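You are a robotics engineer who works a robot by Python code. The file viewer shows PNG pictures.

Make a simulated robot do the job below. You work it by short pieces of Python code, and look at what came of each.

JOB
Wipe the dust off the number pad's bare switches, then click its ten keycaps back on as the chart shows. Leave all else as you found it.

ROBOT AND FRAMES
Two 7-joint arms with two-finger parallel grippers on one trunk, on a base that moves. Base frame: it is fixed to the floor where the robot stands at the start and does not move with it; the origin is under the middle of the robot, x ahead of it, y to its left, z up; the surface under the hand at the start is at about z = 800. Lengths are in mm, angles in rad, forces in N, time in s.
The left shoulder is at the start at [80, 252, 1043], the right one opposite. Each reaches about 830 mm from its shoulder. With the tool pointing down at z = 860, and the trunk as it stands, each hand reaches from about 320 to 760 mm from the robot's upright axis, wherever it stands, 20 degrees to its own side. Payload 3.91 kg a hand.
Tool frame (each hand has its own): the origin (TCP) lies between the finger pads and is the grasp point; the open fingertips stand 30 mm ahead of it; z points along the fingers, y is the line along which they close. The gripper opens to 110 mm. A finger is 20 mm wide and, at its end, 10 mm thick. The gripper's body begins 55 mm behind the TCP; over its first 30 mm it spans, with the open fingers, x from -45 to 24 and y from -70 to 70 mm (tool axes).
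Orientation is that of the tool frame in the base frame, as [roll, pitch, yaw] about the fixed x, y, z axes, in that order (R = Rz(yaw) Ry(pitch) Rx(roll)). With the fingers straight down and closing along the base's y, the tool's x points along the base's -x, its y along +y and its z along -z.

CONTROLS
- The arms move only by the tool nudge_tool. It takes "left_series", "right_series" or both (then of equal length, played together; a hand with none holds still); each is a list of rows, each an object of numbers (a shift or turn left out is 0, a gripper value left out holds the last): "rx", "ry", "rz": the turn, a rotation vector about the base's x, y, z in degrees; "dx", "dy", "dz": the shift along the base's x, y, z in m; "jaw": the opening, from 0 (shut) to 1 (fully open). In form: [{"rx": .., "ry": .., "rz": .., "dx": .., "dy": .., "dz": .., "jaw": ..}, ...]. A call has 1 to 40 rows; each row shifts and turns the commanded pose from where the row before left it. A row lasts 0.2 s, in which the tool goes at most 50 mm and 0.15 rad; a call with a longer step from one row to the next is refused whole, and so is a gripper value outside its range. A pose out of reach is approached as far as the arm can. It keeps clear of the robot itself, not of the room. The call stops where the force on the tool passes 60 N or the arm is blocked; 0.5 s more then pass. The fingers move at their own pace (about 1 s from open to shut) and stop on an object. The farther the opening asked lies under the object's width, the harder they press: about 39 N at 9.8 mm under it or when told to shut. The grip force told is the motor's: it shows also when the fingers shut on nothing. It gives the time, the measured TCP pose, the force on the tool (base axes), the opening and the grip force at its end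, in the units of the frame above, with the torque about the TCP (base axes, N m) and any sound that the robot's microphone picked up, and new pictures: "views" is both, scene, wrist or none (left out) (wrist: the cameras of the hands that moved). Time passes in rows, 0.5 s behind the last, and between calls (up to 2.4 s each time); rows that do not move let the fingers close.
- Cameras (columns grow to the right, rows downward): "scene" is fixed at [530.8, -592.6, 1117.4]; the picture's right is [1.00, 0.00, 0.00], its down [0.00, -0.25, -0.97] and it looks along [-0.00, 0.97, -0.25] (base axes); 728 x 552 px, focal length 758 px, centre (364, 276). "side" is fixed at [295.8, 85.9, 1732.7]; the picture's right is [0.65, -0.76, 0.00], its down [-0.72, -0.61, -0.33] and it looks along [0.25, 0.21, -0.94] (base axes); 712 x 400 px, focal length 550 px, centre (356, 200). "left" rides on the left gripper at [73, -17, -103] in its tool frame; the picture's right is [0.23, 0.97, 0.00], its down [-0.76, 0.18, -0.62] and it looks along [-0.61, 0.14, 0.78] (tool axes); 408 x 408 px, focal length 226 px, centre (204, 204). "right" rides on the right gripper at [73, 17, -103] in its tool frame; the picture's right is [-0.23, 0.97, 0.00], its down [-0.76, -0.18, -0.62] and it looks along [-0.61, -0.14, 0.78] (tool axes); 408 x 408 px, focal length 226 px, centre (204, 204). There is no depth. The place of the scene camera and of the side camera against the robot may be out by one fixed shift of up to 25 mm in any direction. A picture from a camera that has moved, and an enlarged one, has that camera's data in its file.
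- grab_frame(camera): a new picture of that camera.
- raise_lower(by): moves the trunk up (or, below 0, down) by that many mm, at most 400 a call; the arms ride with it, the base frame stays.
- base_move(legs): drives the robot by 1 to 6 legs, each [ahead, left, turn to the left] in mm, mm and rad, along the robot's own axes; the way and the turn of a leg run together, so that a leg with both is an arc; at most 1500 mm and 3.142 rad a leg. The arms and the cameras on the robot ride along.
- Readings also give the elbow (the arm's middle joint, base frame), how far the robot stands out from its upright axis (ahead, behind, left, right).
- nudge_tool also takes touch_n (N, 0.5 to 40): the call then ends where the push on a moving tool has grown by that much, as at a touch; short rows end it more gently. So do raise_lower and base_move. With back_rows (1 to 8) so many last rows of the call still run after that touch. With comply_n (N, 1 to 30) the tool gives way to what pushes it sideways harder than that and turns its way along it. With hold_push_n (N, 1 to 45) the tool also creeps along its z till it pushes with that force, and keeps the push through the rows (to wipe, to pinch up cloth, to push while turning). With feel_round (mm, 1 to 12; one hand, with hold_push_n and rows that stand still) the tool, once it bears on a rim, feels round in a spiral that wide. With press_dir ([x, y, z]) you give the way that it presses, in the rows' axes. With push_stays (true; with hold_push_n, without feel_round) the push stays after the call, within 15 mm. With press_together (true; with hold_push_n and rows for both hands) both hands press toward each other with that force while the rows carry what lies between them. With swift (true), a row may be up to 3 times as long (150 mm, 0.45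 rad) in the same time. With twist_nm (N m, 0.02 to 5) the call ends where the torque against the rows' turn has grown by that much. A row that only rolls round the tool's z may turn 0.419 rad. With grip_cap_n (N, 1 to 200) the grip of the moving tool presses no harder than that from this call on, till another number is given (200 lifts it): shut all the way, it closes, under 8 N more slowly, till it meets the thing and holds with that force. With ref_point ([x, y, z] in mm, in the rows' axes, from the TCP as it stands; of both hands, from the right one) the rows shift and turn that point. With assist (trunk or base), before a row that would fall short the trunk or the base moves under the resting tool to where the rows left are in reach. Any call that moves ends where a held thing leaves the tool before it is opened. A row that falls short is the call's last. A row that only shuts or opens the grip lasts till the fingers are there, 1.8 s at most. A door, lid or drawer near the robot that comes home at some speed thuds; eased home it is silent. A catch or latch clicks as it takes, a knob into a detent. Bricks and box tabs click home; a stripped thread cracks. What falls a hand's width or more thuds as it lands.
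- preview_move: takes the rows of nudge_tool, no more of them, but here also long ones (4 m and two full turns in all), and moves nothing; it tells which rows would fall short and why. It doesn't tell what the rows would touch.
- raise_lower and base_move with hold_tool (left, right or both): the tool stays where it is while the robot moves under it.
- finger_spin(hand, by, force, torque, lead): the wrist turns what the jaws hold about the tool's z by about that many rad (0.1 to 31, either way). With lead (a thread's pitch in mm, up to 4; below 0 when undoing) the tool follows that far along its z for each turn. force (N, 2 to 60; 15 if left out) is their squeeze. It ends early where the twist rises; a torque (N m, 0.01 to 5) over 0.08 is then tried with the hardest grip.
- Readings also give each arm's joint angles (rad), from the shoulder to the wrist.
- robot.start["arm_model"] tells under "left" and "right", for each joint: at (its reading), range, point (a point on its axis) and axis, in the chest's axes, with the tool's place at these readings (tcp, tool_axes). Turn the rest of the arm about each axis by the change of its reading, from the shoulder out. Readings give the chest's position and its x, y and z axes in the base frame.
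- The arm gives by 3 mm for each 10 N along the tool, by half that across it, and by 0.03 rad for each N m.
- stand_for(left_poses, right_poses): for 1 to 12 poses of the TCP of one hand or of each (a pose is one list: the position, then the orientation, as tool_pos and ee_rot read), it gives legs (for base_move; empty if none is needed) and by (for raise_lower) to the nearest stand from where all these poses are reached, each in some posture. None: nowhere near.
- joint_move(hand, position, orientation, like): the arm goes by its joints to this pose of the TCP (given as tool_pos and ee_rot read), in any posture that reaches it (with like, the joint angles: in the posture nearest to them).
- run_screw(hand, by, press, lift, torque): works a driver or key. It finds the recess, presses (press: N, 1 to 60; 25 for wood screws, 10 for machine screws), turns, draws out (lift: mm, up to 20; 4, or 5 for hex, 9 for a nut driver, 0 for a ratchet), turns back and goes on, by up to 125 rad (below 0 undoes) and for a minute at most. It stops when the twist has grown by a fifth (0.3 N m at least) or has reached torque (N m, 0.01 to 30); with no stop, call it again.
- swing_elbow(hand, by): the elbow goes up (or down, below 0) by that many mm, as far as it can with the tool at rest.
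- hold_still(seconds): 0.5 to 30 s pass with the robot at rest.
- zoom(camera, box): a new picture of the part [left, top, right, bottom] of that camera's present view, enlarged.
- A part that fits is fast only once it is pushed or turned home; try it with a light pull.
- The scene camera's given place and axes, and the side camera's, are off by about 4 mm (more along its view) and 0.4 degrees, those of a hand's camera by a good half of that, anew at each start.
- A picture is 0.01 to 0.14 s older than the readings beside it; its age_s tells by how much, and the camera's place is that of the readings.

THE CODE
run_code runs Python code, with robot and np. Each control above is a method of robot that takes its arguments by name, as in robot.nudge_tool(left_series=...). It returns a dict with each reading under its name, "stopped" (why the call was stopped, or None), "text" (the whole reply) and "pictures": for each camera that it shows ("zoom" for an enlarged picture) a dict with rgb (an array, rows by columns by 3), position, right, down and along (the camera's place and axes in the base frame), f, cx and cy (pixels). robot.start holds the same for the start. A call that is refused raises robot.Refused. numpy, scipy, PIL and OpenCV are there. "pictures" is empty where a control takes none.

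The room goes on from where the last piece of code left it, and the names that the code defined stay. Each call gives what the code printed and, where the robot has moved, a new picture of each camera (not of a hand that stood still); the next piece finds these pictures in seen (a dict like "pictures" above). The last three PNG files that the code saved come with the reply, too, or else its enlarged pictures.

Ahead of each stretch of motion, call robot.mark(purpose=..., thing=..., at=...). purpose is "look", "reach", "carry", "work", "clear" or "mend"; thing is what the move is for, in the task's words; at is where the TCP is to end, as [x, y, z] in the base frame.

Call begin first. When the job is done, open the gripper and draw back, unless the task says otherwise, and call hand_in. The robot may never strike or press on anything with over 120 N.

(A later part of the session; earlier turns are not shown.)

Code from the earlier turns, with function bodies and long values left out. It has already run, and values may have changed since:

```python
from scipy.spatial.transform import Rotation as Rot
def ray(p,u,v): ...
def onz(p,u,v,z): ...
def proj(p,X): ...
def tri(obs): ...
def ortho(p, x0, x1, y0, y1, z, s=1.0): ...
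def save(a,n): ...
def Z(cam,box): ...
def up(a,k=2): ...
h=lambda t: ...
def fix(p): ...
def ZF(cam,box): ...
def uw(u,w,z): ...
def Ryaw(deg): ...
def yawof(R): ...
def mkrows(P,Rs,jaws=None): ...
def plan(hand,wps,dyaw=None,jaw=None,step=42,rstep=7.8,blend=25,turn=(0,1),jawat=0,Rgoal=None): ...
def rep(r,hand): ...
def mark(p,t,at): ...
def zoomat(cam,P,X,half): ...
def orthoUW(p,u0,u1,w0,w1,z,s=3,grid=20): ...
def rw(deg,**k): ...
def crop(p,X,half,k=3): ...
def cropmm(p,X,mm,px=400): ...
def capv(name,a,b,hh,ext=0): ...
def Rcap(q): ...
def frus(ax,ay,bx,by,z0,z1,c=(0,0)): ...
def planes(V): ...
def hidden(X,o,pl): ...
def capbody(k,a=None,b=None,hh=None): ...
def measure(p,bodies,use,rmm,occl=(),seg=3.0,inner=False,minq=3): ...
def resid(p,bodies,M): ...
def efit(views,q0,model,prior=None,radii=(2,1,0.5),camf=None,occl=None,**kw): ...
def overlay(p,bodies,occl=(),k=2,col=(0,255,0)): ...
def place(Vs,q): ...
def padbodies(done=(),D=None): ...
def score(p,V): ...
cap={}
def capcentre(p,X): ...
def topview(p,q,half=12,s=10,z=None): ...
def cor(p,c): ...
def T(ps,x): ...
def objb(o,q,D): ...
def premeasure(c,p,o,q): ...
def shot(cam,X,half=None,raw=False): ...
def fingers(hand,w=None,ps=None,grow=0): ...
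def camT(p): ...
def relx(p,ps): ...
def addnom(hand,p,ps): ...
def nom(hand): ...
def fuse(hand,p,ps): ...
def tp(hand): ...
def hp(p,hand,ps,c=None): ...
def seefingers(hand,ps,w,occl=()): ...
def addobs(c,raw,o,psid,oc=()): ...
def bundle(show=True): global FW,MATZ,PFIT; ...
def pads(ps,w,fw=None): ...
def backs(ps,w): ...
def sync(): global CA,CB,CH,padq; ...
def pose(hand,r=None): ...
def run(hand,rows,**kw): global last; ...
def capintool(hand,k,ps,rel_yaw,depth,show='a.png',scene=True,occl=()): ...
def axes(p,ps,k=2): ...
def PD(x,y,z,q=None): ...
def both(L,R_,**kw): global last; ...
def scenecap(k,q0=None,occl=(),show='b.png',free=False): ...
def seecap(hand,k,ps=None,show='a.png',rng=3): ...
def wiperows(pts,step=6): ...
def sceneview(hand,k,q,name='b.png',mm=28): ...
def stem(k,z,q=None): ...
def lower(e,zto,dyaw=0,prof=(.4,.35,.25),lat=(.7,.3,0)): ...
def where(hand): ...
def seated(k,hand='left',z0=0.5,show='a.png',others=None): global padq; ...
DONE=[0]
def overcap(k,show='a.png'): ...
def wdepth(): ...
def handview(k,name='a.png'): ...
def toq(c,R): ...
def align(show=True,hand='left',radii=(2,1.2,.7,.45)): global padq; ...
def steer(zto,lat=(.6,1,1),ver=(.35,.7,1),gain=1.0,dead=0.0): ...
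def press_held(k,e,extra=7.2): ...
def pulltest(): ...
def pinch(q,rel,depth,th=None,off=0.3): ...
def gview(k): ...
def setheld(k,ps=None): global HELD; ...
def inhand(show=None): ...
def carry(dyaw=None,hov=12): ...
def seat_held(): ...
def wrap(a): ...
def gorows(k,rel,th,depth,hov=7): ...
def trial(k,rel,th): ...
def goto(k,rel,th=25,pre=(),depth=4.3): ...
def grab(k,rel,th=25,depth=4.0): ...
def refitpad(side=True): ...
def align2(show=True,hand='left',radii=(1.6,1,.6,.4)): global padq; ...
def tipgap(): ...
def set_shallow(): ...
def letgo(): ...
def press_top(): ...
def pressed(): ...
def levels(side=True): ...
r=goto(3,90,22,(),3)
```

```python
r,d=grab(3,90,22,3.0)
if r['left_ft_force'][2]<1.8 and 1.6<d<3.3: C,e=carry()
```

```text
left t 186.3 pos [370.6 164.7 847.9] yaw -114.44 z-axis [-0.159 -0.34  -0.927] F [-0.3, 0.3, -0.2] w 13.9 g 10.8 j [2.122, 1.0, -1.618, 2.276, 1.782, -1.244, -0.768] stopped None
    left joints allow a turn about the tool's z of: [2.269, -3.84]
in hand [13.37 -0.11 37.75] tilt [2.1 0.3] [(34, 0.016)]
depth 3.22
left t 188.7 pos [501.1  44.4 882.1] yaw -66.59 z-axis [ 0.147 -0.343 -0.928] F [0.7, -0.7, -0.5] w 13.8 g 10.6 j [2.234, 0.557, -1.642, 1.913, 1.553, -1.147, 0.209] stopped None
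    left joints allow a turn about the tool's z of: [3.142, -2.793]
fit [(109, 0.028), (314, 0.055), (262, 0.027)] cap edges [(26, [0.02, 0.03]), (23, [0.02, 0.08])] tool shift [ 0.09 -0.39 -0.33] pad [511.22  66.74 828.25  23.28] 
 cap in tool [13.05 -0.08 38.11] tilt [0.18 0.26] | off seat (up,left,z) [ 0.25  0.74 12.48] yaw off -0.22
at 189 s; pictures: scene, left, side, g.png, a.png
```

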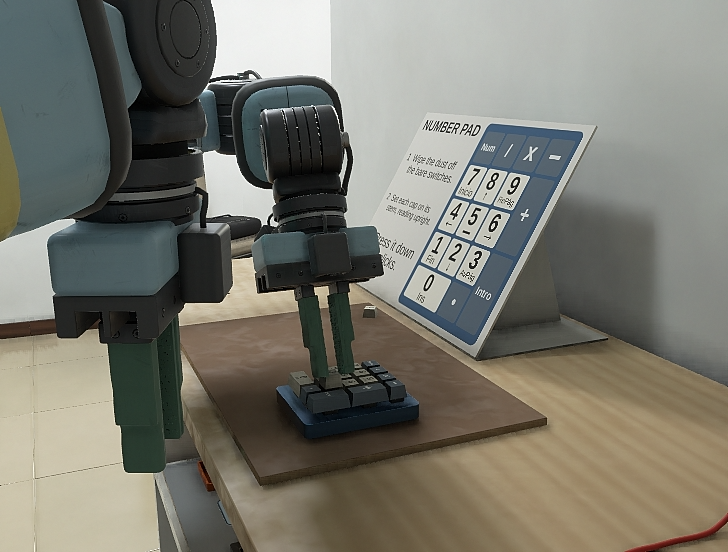

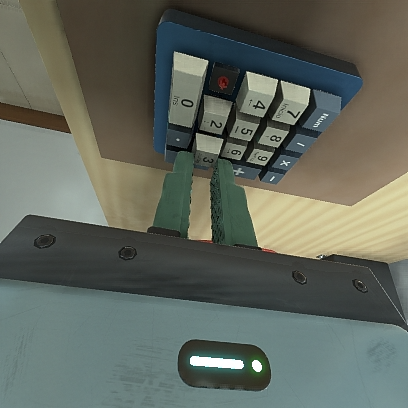

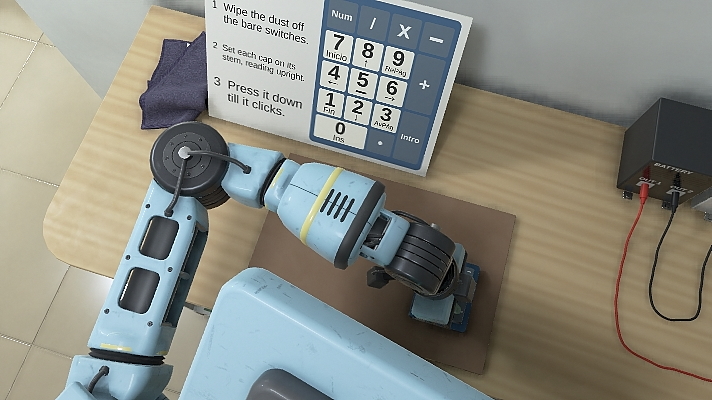

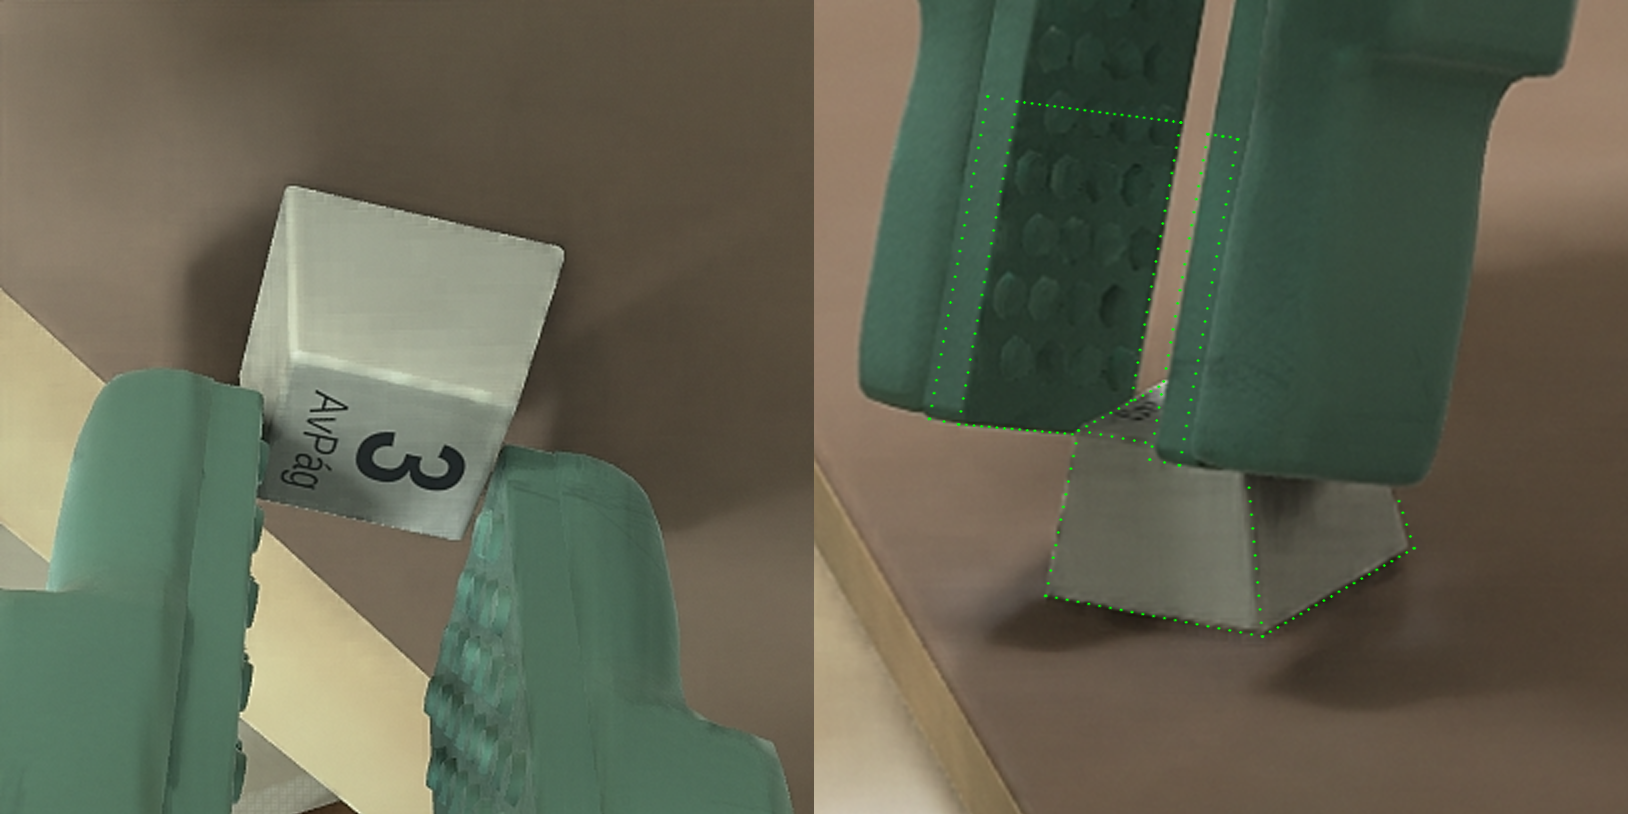

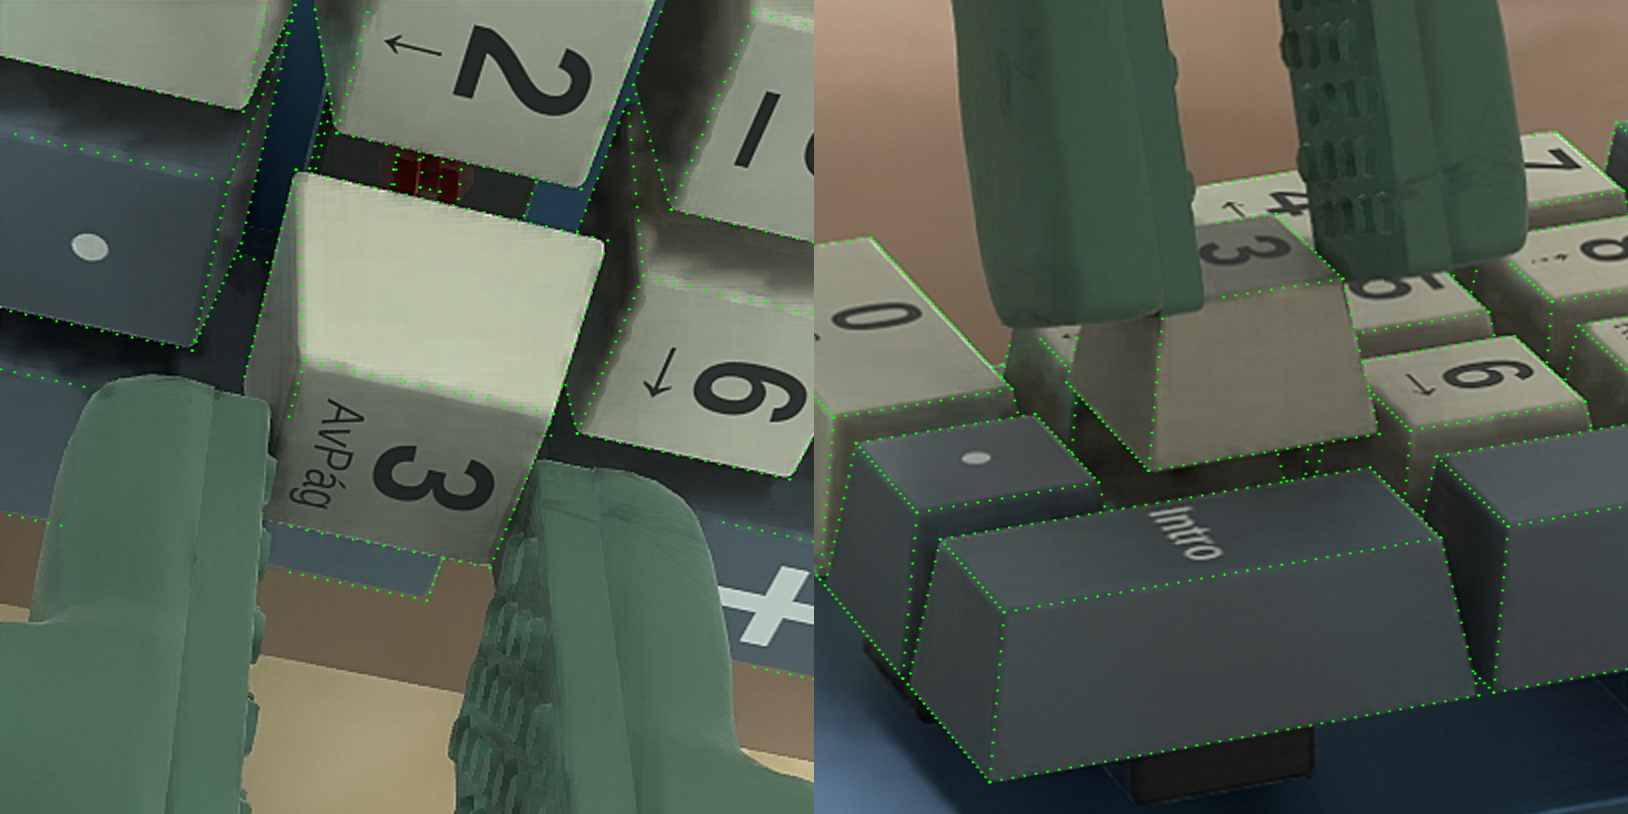

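```python
C,e=set_shallow()
```

```text
left t 189.6 pos [499.7  43.6 876.1] yaw -66.71 z-axis [ 0.148 -0.342 -0.928] F [-0.3, -0.7, 0.5] w 13.8 g 10.7 j [2.243, 0.553, -1.663, 1.915, 1.552, -1.127, 0.211] stopped None
    left joints allow a turn about the tool's z of: [3.142, -2.793]
fit [(94, 0.054), (274, 0.055), (234, 0.039)] tilt [0.07 0.16] | off seat [-0.06 -0.11  6.58] yaw off -0.27 tips over keys 3.56
left t 190.5 pos [501.7  43.9 873.2] yaw -66.60 z-axis [ 0.149 -0.344 -0.927] F [-0.2, 0.3, -0.3] w 13.8 g 10.8 j [2.238, 0.553, -1.667, 1.911, 1.545, -1.124, 0.209] stopped None
    left joints allow a turn about the tool's z of: [3.142, -2.793]
fit [(81, 0.037), (276, 0.042), (221, 0.028)] tilt [0.08 0.2 ] | off seat [ 0.87 -0.29  3.37] yaw off -0.25 tips over keys 0.36
at 191 s; pictures: scene, left, side, a.png
```

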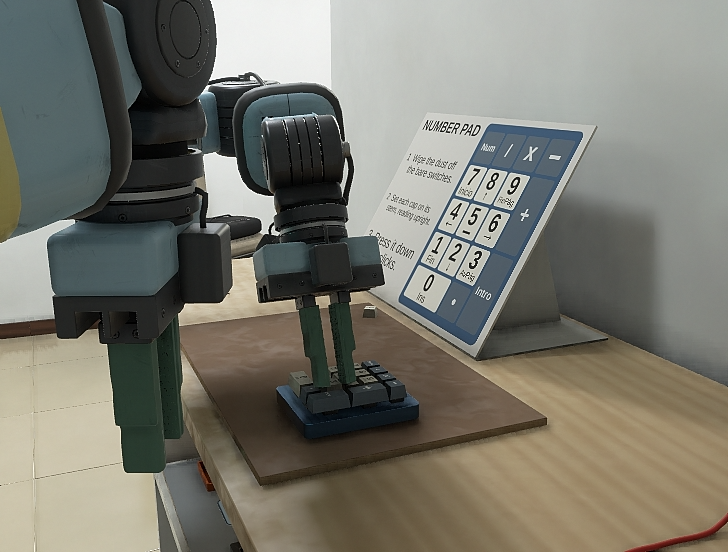

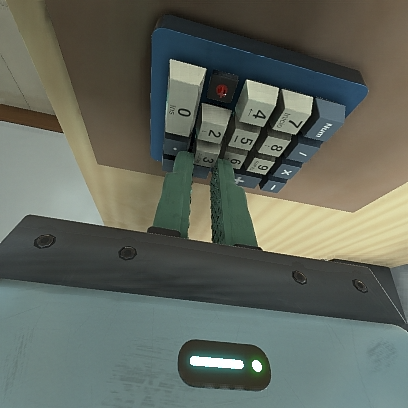

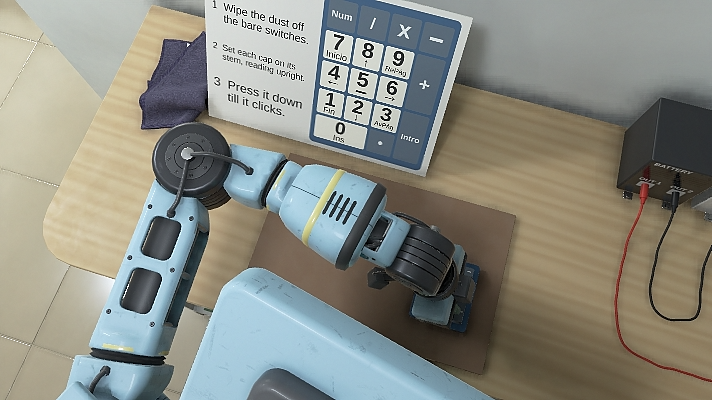

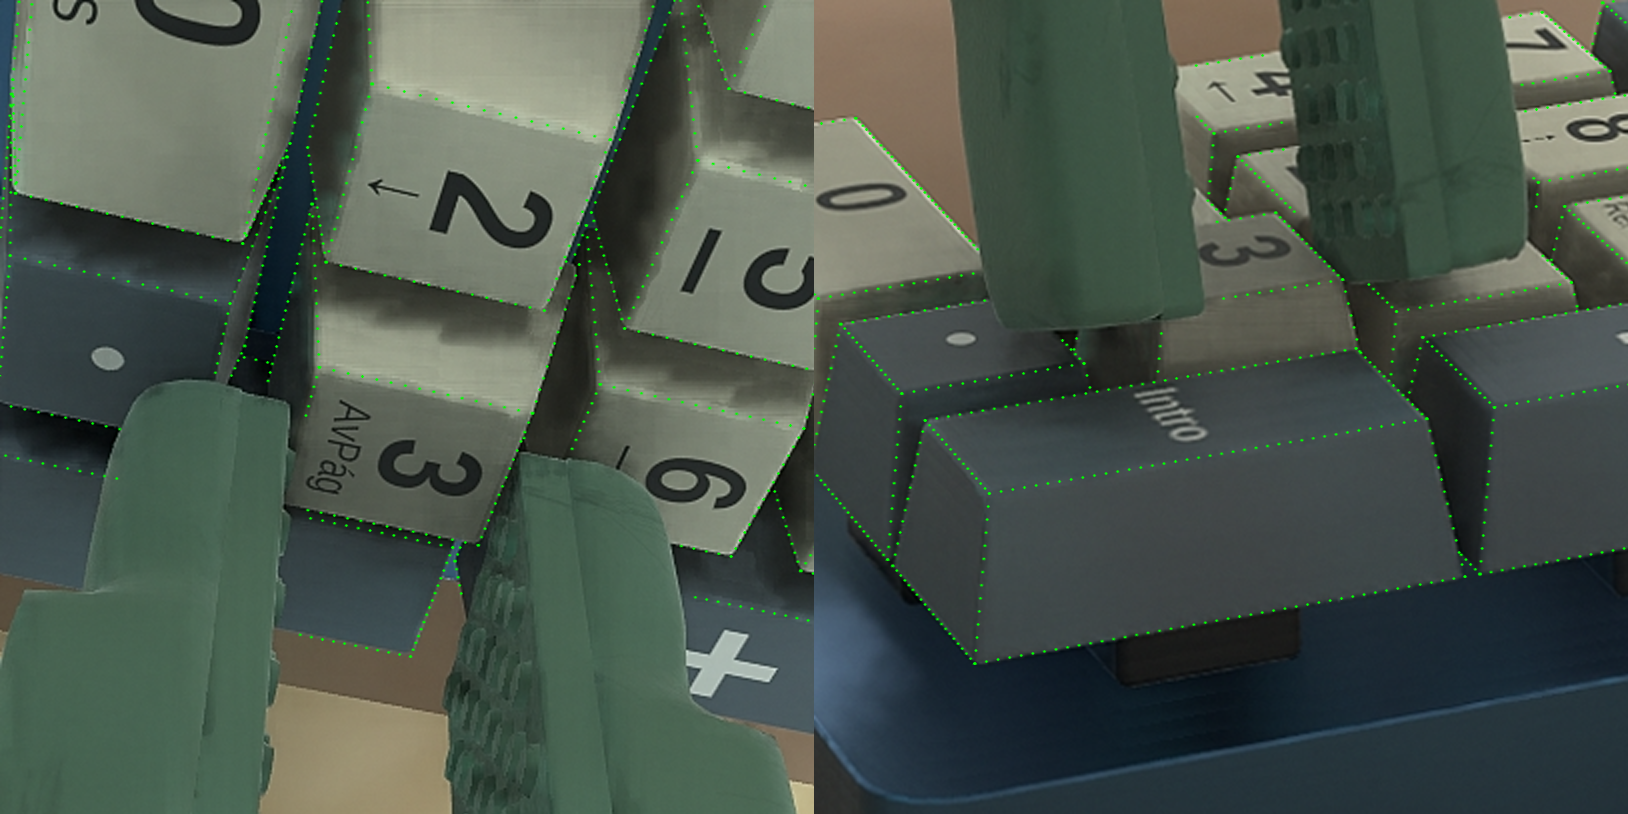

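```python
rows=steer(e[2]-0.5,lat=(.5,.8),ver=(.4,1),dead=2.5);print(rows)
r=run('left',rows,touch_n=2);C,e=align2()
```

```text
[{'dx': -0.0004563048127596403, 'dy': -4.09447652910444e-05, 'dz': -0.00020000000000004546, 'rx': 0.0, 'ry': 0.0, 'rz': 0.0}, {'dx': -0.0002737828876557273, 'dy': -2.456685917462664e-05, 'dz': -0.00029999999999995455, 'rx': 0.0, 'ry': 0.0, 'rz': 0.0}]
left t 191.1 pos [500.9  44.3 872.2] yaw -66.68 z-axis [ 0.147 -0.343 -0.928] F [0.5, 0.9, 0.4] w 13.8 g 10.4 j [2.238, 0.553, -1.667, 1.915, 1.545, -1.124, 0.213] stopped None
    left joints allow a turn about the tool's z of: [3.142, -2.793]
fit [(89, 0.042), (277, 0.058), (223, 0.032)] tilt [0.17 0.24] | off seat [-0.08 -0.02  3.29] yaw off -0.31 tips over keys 0.28
at 191 s; pictures: scene, side, a.png
```

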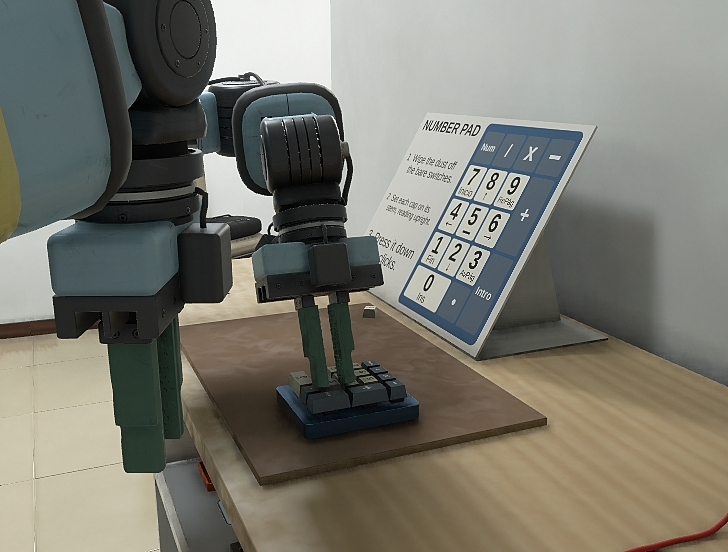

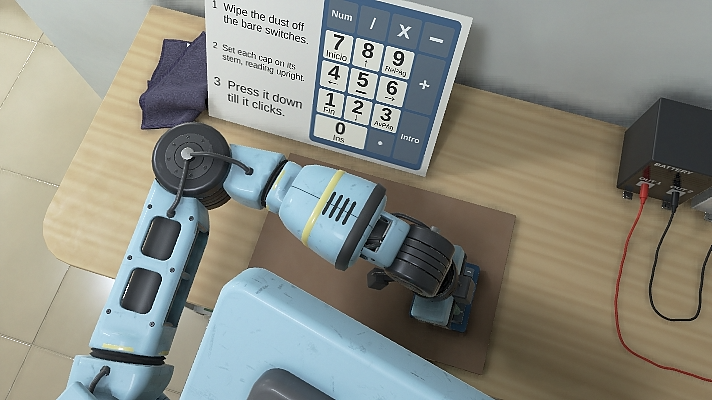

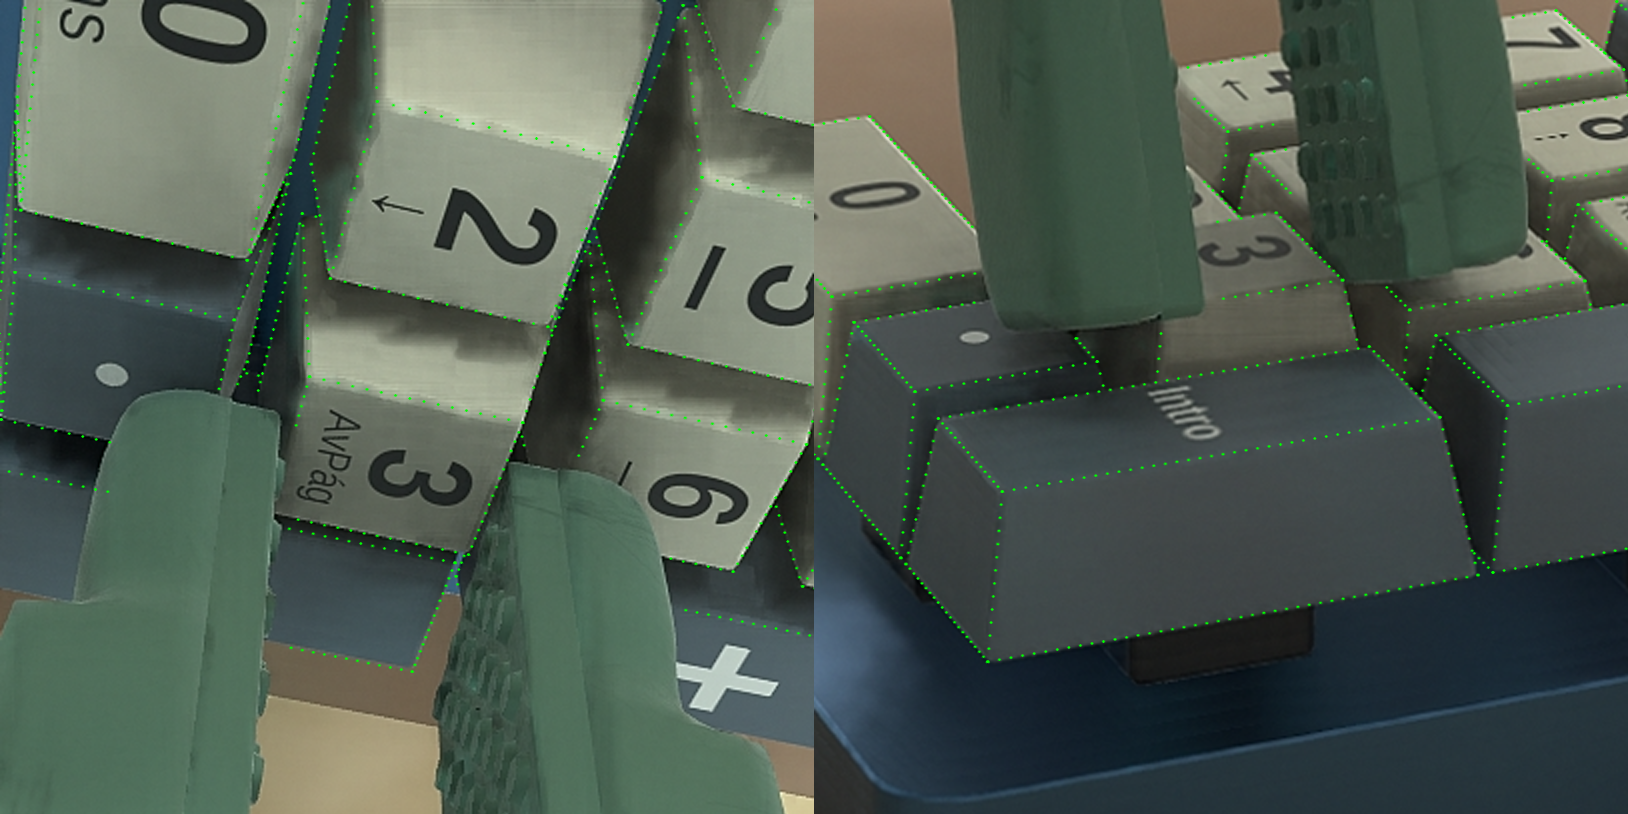

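```python
C,e=letgo()
if np.linalg.norm(e[:2])<0.6 and 0.8<e[2]<1.7:
    r=press_top()
    trial(1,0,22)
```

```text
left t 192.1 pos [500.   42.6 876.8] yaw -66.68 z-axis [ 0.147 -0.343 -0.928] F [0.4, -0.3, -0.6] w 18.2 g 0.0 j [2.241, 0.555, -1.662, 1.915, 1.552, -1.129, 0.211] stopped None
    left joints allow a turn about the tool's z of: [3.142, -2.793]
fit [(93, 0.042), (239, 0.058), (177, 0.03)] tool shift [-0.25  0.34 -0.97] tool over stem [ -0.02  -8.89 847.9 ] 
 cap 3 tilt [0.41 7.99] off seat [-1.44  1.66  2.24] yaw off 0.02
at 192 s; pictures: scene, left, side, a.png
```

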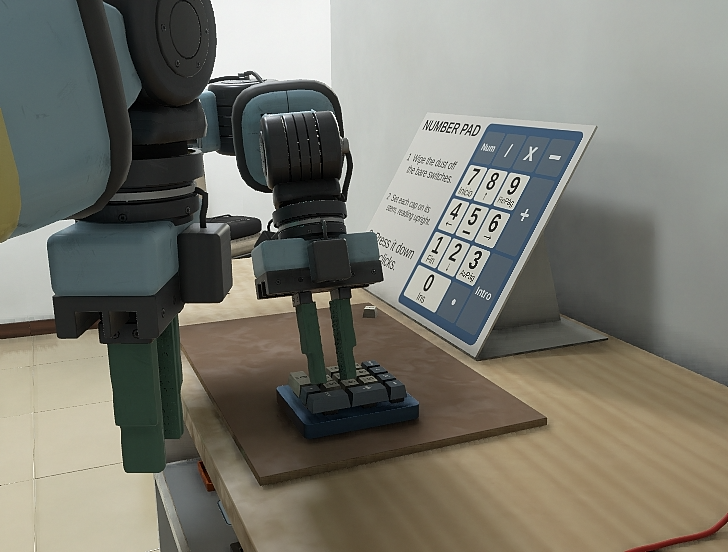

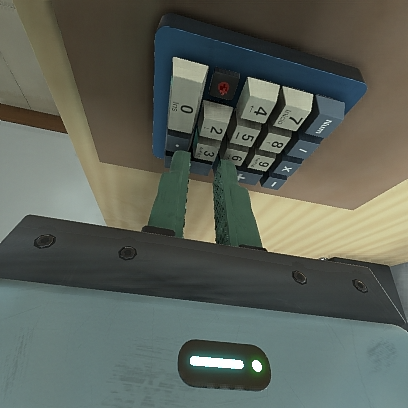

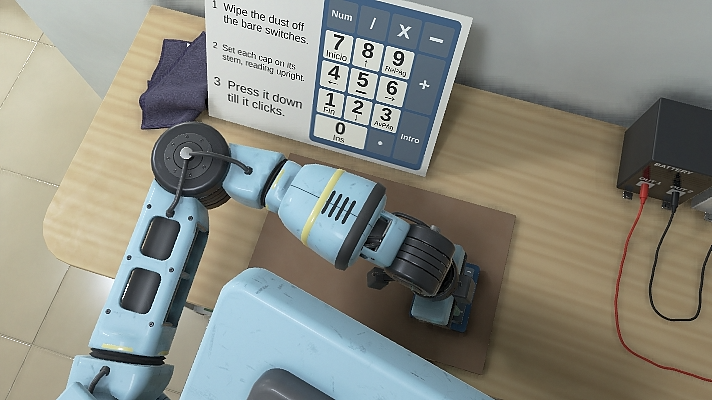

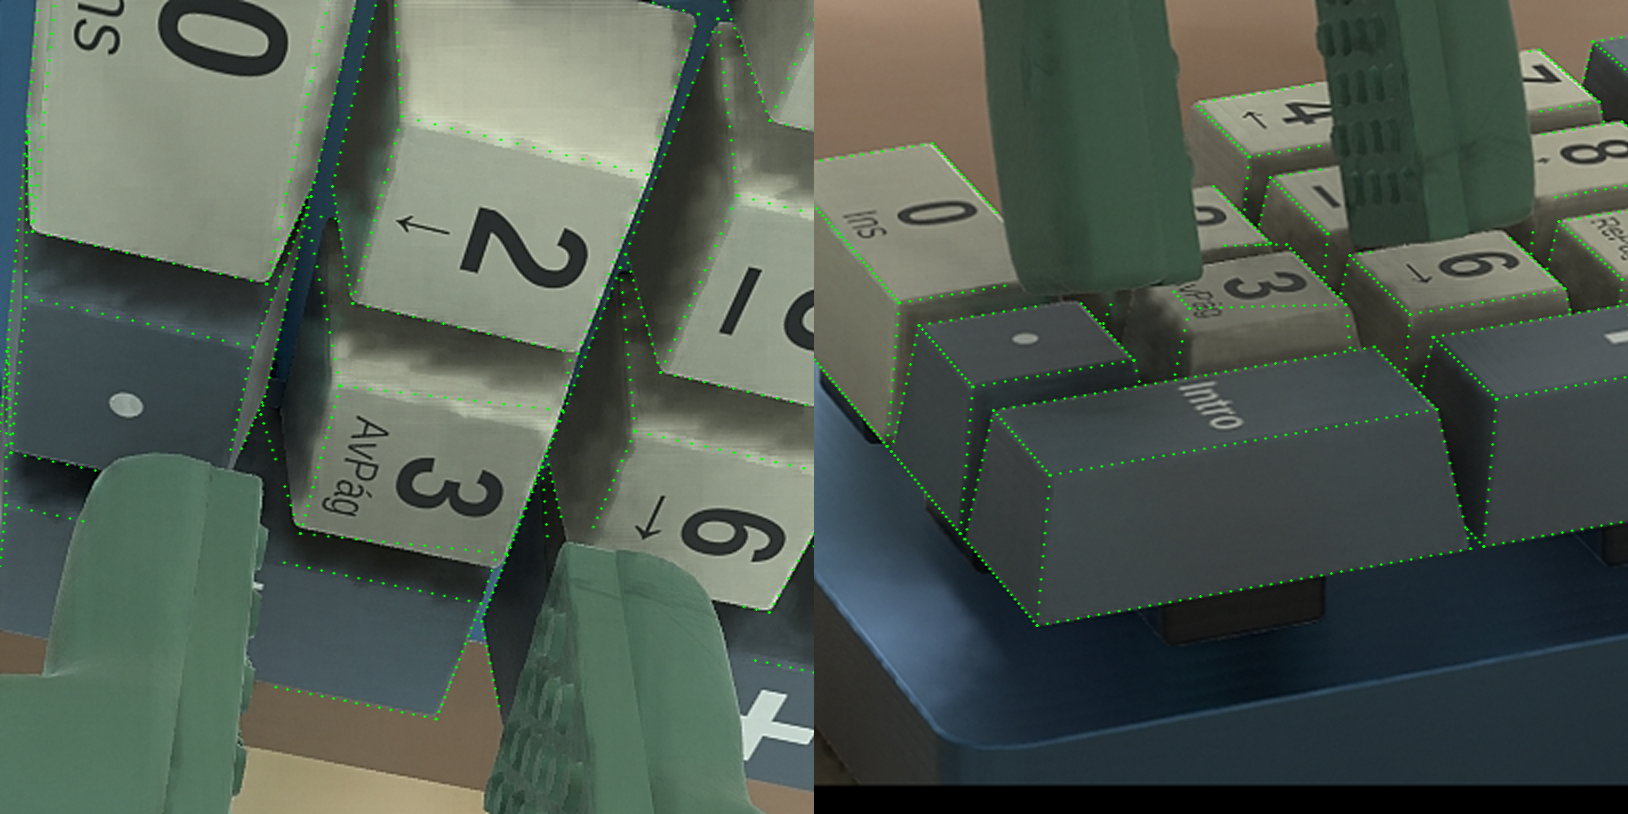

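```python
for z0 in (1.3,0.0,0.7):
    C,e=seated(3,z0=z0)
```

```text
fit [(95, 0.043), (241, 0.058), (177, 0.029)] tool shift [-0.4  -0.28 -0.44] tool over stem [ -0.02  -8.9  847.89] 
 cap 3 tilt [0.49 7.95] off seat [-1.43  1.67  2.24] yaw off 0.06
fit [(99, 0.037), (242, 0.057), (177, 0.03)] tool shift [-0.4  -0.28 -0.44] tool over stem [ -0.02  -8.9  847.88] 
 cap 3 tilt [0.08 0.73] off seat [-0.03  0.09  1.25] yaw off -0.12
fit [(96, 0.039), (243, 0.054), (177, 0.028)] tool shift [-0.4  -0.27 -0.43] tool over stem [ -0.02  -8.9  847.89] 
 cap 3 tilt [0.4  8.14] off seat [-1.43  1.32  2.2 ] yaw off 0.17
at 192 s; pictures: a.png
```

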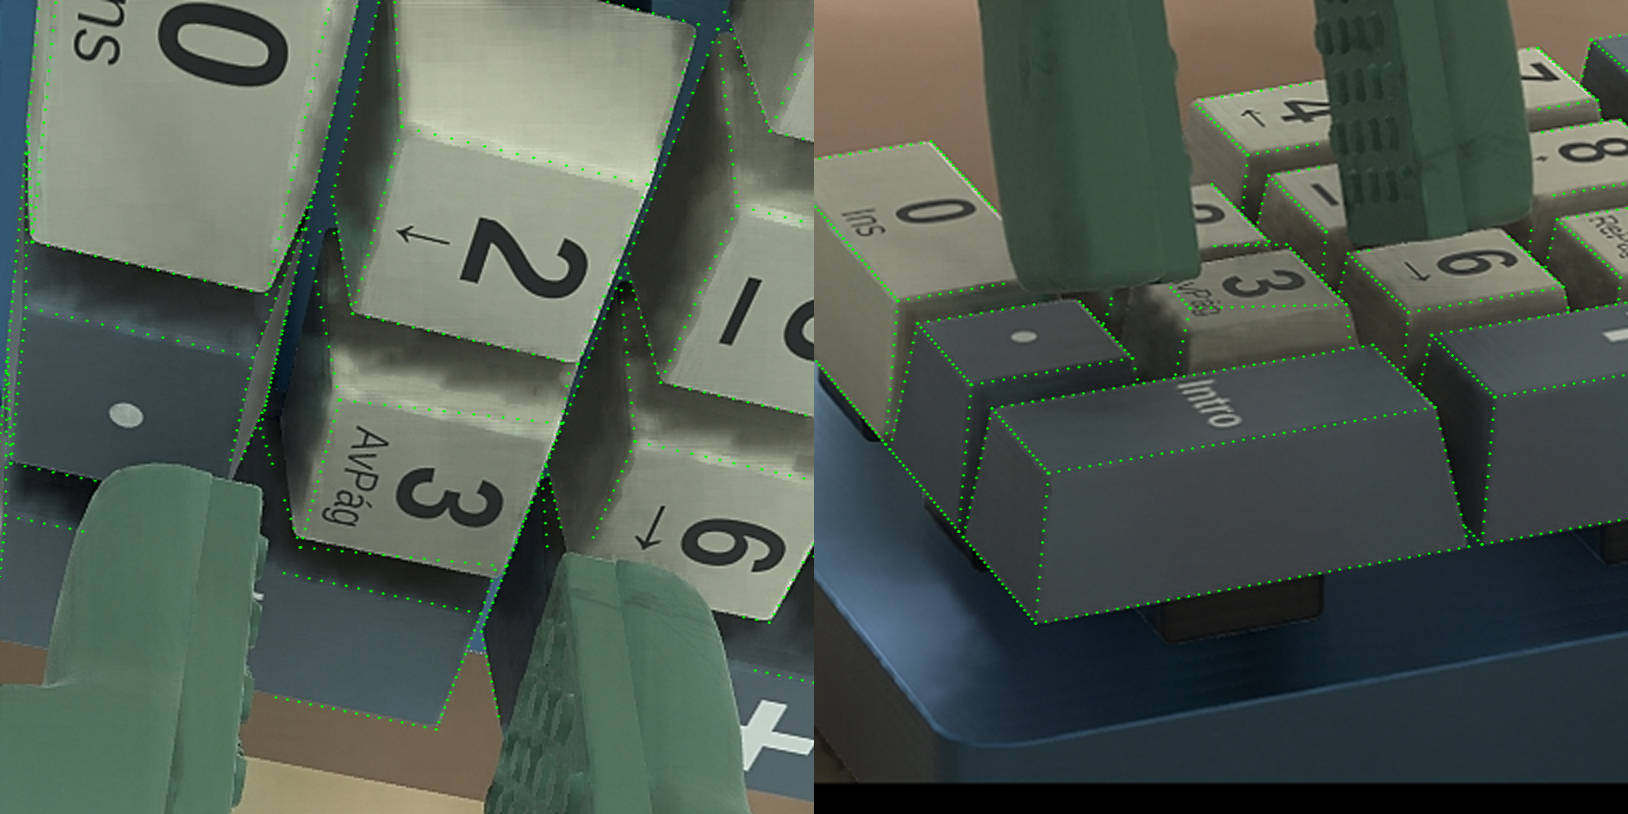

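```python
C,e=seated(3,z0=0.0)
```

```text
fit [(98, 0.038), (242, 0.057), (177, 0.03)] tool shift [-0.4  -0.27 -0.43] tool over stem [ -0.02  -8.9  847.88] 
 cap 3 tilt [0.05 0.71] off seat [-0.03  0.09  1.25] yaw off -0.14
at 192 s; pictures: a.png
```

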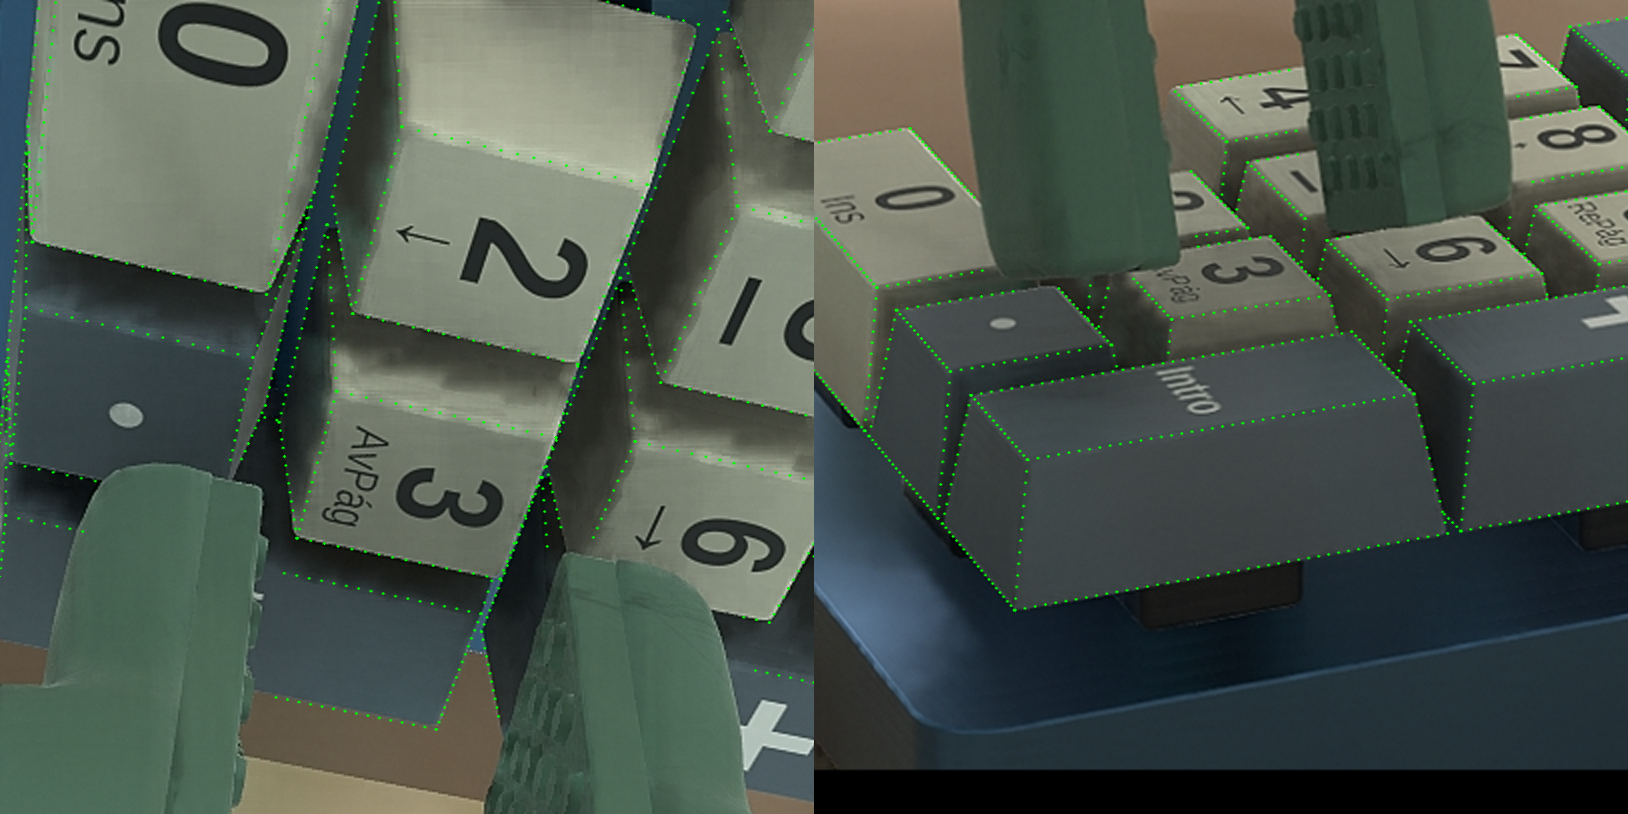

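```python
r=press_top()
trial(1,0,22)
P,R=pinch(cap[1],0,3,22);print(P.round(1),R[:,2].round(2),yawof(R))
rows,_,_=gorows(1,0,22,3);print(len(rows))
p=pose('left')[0].copy();Rr=pose('left')[1].copy()
for w in rows:
    p+=1000*np.array([w.get('dx',0),w.get('dy',0),w.get('dz',0)]);Rr=Rot.from_rotvec([w.get('rx',0),w.get('ry',0),w.get('rz',0)],degrees=True).as_matrix()@Rr
    print(p.round(0),round(yawof(Rr)),'cam',(p+Rr@[73,-17,-103]).round(0),'body',[(p+Rr@np.array([x,y,-60])).round(0) for x,y in ((-45,70),(-45,-70))])
```

```text
left t 194.7 pos [501.   43.2 872.8] yaw -66.51 z-axis [ 0.155 -0.346 -0.925] F [-1.2, 2.2, 16.9] w 0.0 g 0.0 j [2.231, 0.557, -1.663, 1.916, 1.536, -1.121, 0.213] stopped None
    left joints allow a turn about the tool's z of: [3.142, -2.793] | heard: snap
F [-1.2  2.2 16.9] torque [0.03, 0.01, -0.02] bears at (up,left) 0.6 -2.7
1 0 22 every row is in reach
[535.6 361.5 848. ] [ 0.37 -0.06 -0.93] -9.33122230127511
12
[501.  43. 887.] -67 cam [443. 134. 954.] body [array([572.,  54., 960.]), array([444.,  -2., 959.])]
[504.  69. 898.] -62 cam [439. 155. 965.] body [array([574.,  85., 971.]), array([451.,  20., 970.])]
[508. 104. 898.] -56 cam [433. 182. 965.] body [array([576., 128., 970.]), array([460.,  49., 970.])]
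[511. 139. 897.] -49 cam [428. 208. 965.] body [array([576., 170., 970.]), array([471.,  78., 970.])]
[515. 173. 897.] -42 cam [425. 233. 965.] body [array([576., 212., 970.]), array([482., 109., 970.])]
[519. 208. 897.] -36 cam [423. 257. 965.] body [array([575., 254., 970.]), array([493., 140., 969.])]
[523. 243. 897.] -29 cam [421. 280. 965.] body [array([574., 294., 969.]), array([505., 172., 969.])]
[526. 277. 897.] -23 cam [422. 303. 964.] body [array([571., 335., 969.]), array([517., 205., 969.])]
[530. 312. 896.] -16 cam [423. 325. 964.] body [array([568., 374., 969.]), array([529., 240., 969.])]
[534. 347. 896.] -10 cam [426. 348. 964.] body [array([565., 413., 968.]), array([541., 275., 968.])]
[536. 362. 872.] -9 cam [428. 362. 940.] body [array([566., 427., 944.]), array([543., 289., 944.])]
[536. 362. 858.] -9 cam [428. 362. 926.] body [array([566., 427., 931.]), array([543., 289., 931.])]
at 195 s; pictures: scene, left, side
```

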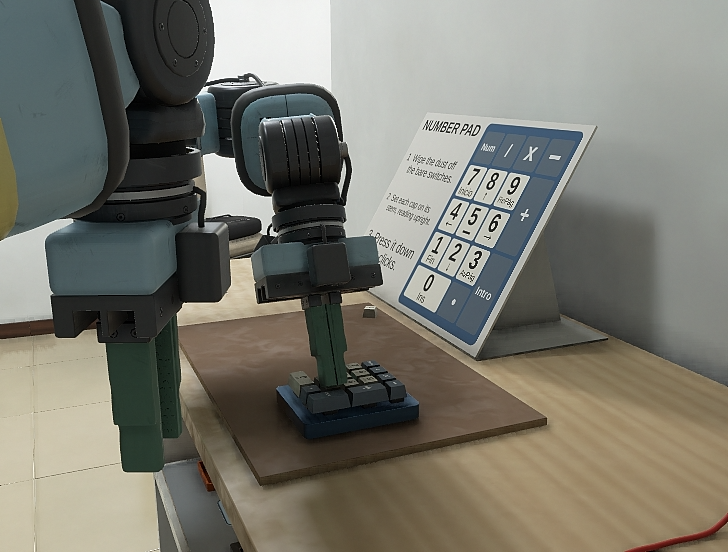

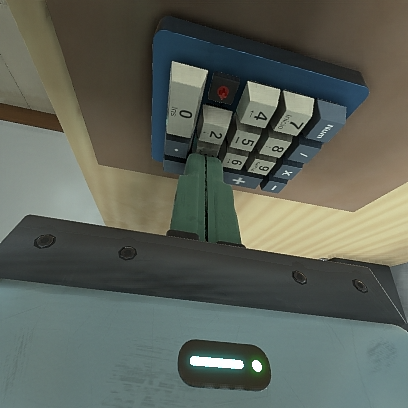

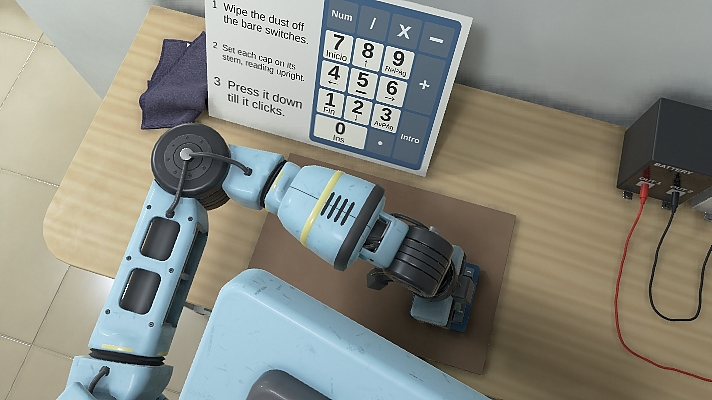

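```python
DONE.append(3)
def ray_(pic,u,v):
    d=np.array(pic['along'])+np.array(pic['right'])*(u-pic['cx'])/pic['f']+np.array(pic['down'])*(v-pic['cy'])/pic['f'];return np.array(pic['position'],float),d/np.linalg.norm(d)
def tri_(a,b):
    A=sum(np.eye(3)-np.outer(d,d) for o,d in (a,b));B=sum((np.eye(3)-np.outer(d,d))@o for o,d in (a,b));return np.linalg.solve(A,B)
sc,sd=seen['scene'],seen['side']
BL=tri_(ray_(sc,343,275),ray_(sd,209,116));BR=tri_(ray_(sc,475,359),ray_(sd,425,176));TR=tri_(ray_(sc,595,125),ray_(sd,488,-1))
n=np.cross(BR-BL,TR-BR);n/=np.linalg.norm(n);n*=np.sign(-n[0]);print(BL.round(),BR.round(),TR.round(),n.round(2))
P,R=pinch(cap[1],0,3,22)
cl=[round(float((P+R@np.array(q)-BL)@n)) for q in ((-45,70,-55),(-50,75,-110),(-10,25,30),(-60,60,-200))];print(cl)
if min(cl)>25:
    pressed(); r=goto(1,0,22,(),3); refitpad(False); levels(); overcap(1)
```

```text
[492. 616. 803.] [657. 229. 805.] [ 807.  287. 1076.] [-0.79 -0.34  0.51]
[61, 97, 35, 166]
left t 197.5 pos [535.5 361.9 858.9] yaw -9.51 z-axis [ 0.365 -0.064 -0.929] F [0.2, 0.3, 0.1] w 24.1 g 0.1 j [2.267, 1.232, -1.745, 1.967, 1.368, -1.178, 0.614] stopped None
    left joints allow a turn about the tool's z of: [3.491, -2.269]
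pad [511.18  66.7  828.25  23.3 ] [(177, 0.036)]
levels {0: (0.0, 46), 6: (0.09, 14), 5: (0.09, 13), 2: (0.1, 14), 4: (0.09, 17), 8: (0.1, 14), 7: (0.1, 14), 9: (0.1, 14), 3: (0.08, 14)}
cap 1 [538.78 361.21  -9.94] moved by [ 0.9   0.05 -0.61] [(30, 0.047)]
fit [(24, 0.043), (29, 0.015)] tool shift [-0.39 -0.15 -0.17] tips from cap top (cap axes) [ 8.05  0.23 10.89]
at 198 s; pictures: scene, left, side, l.png, a.png
```

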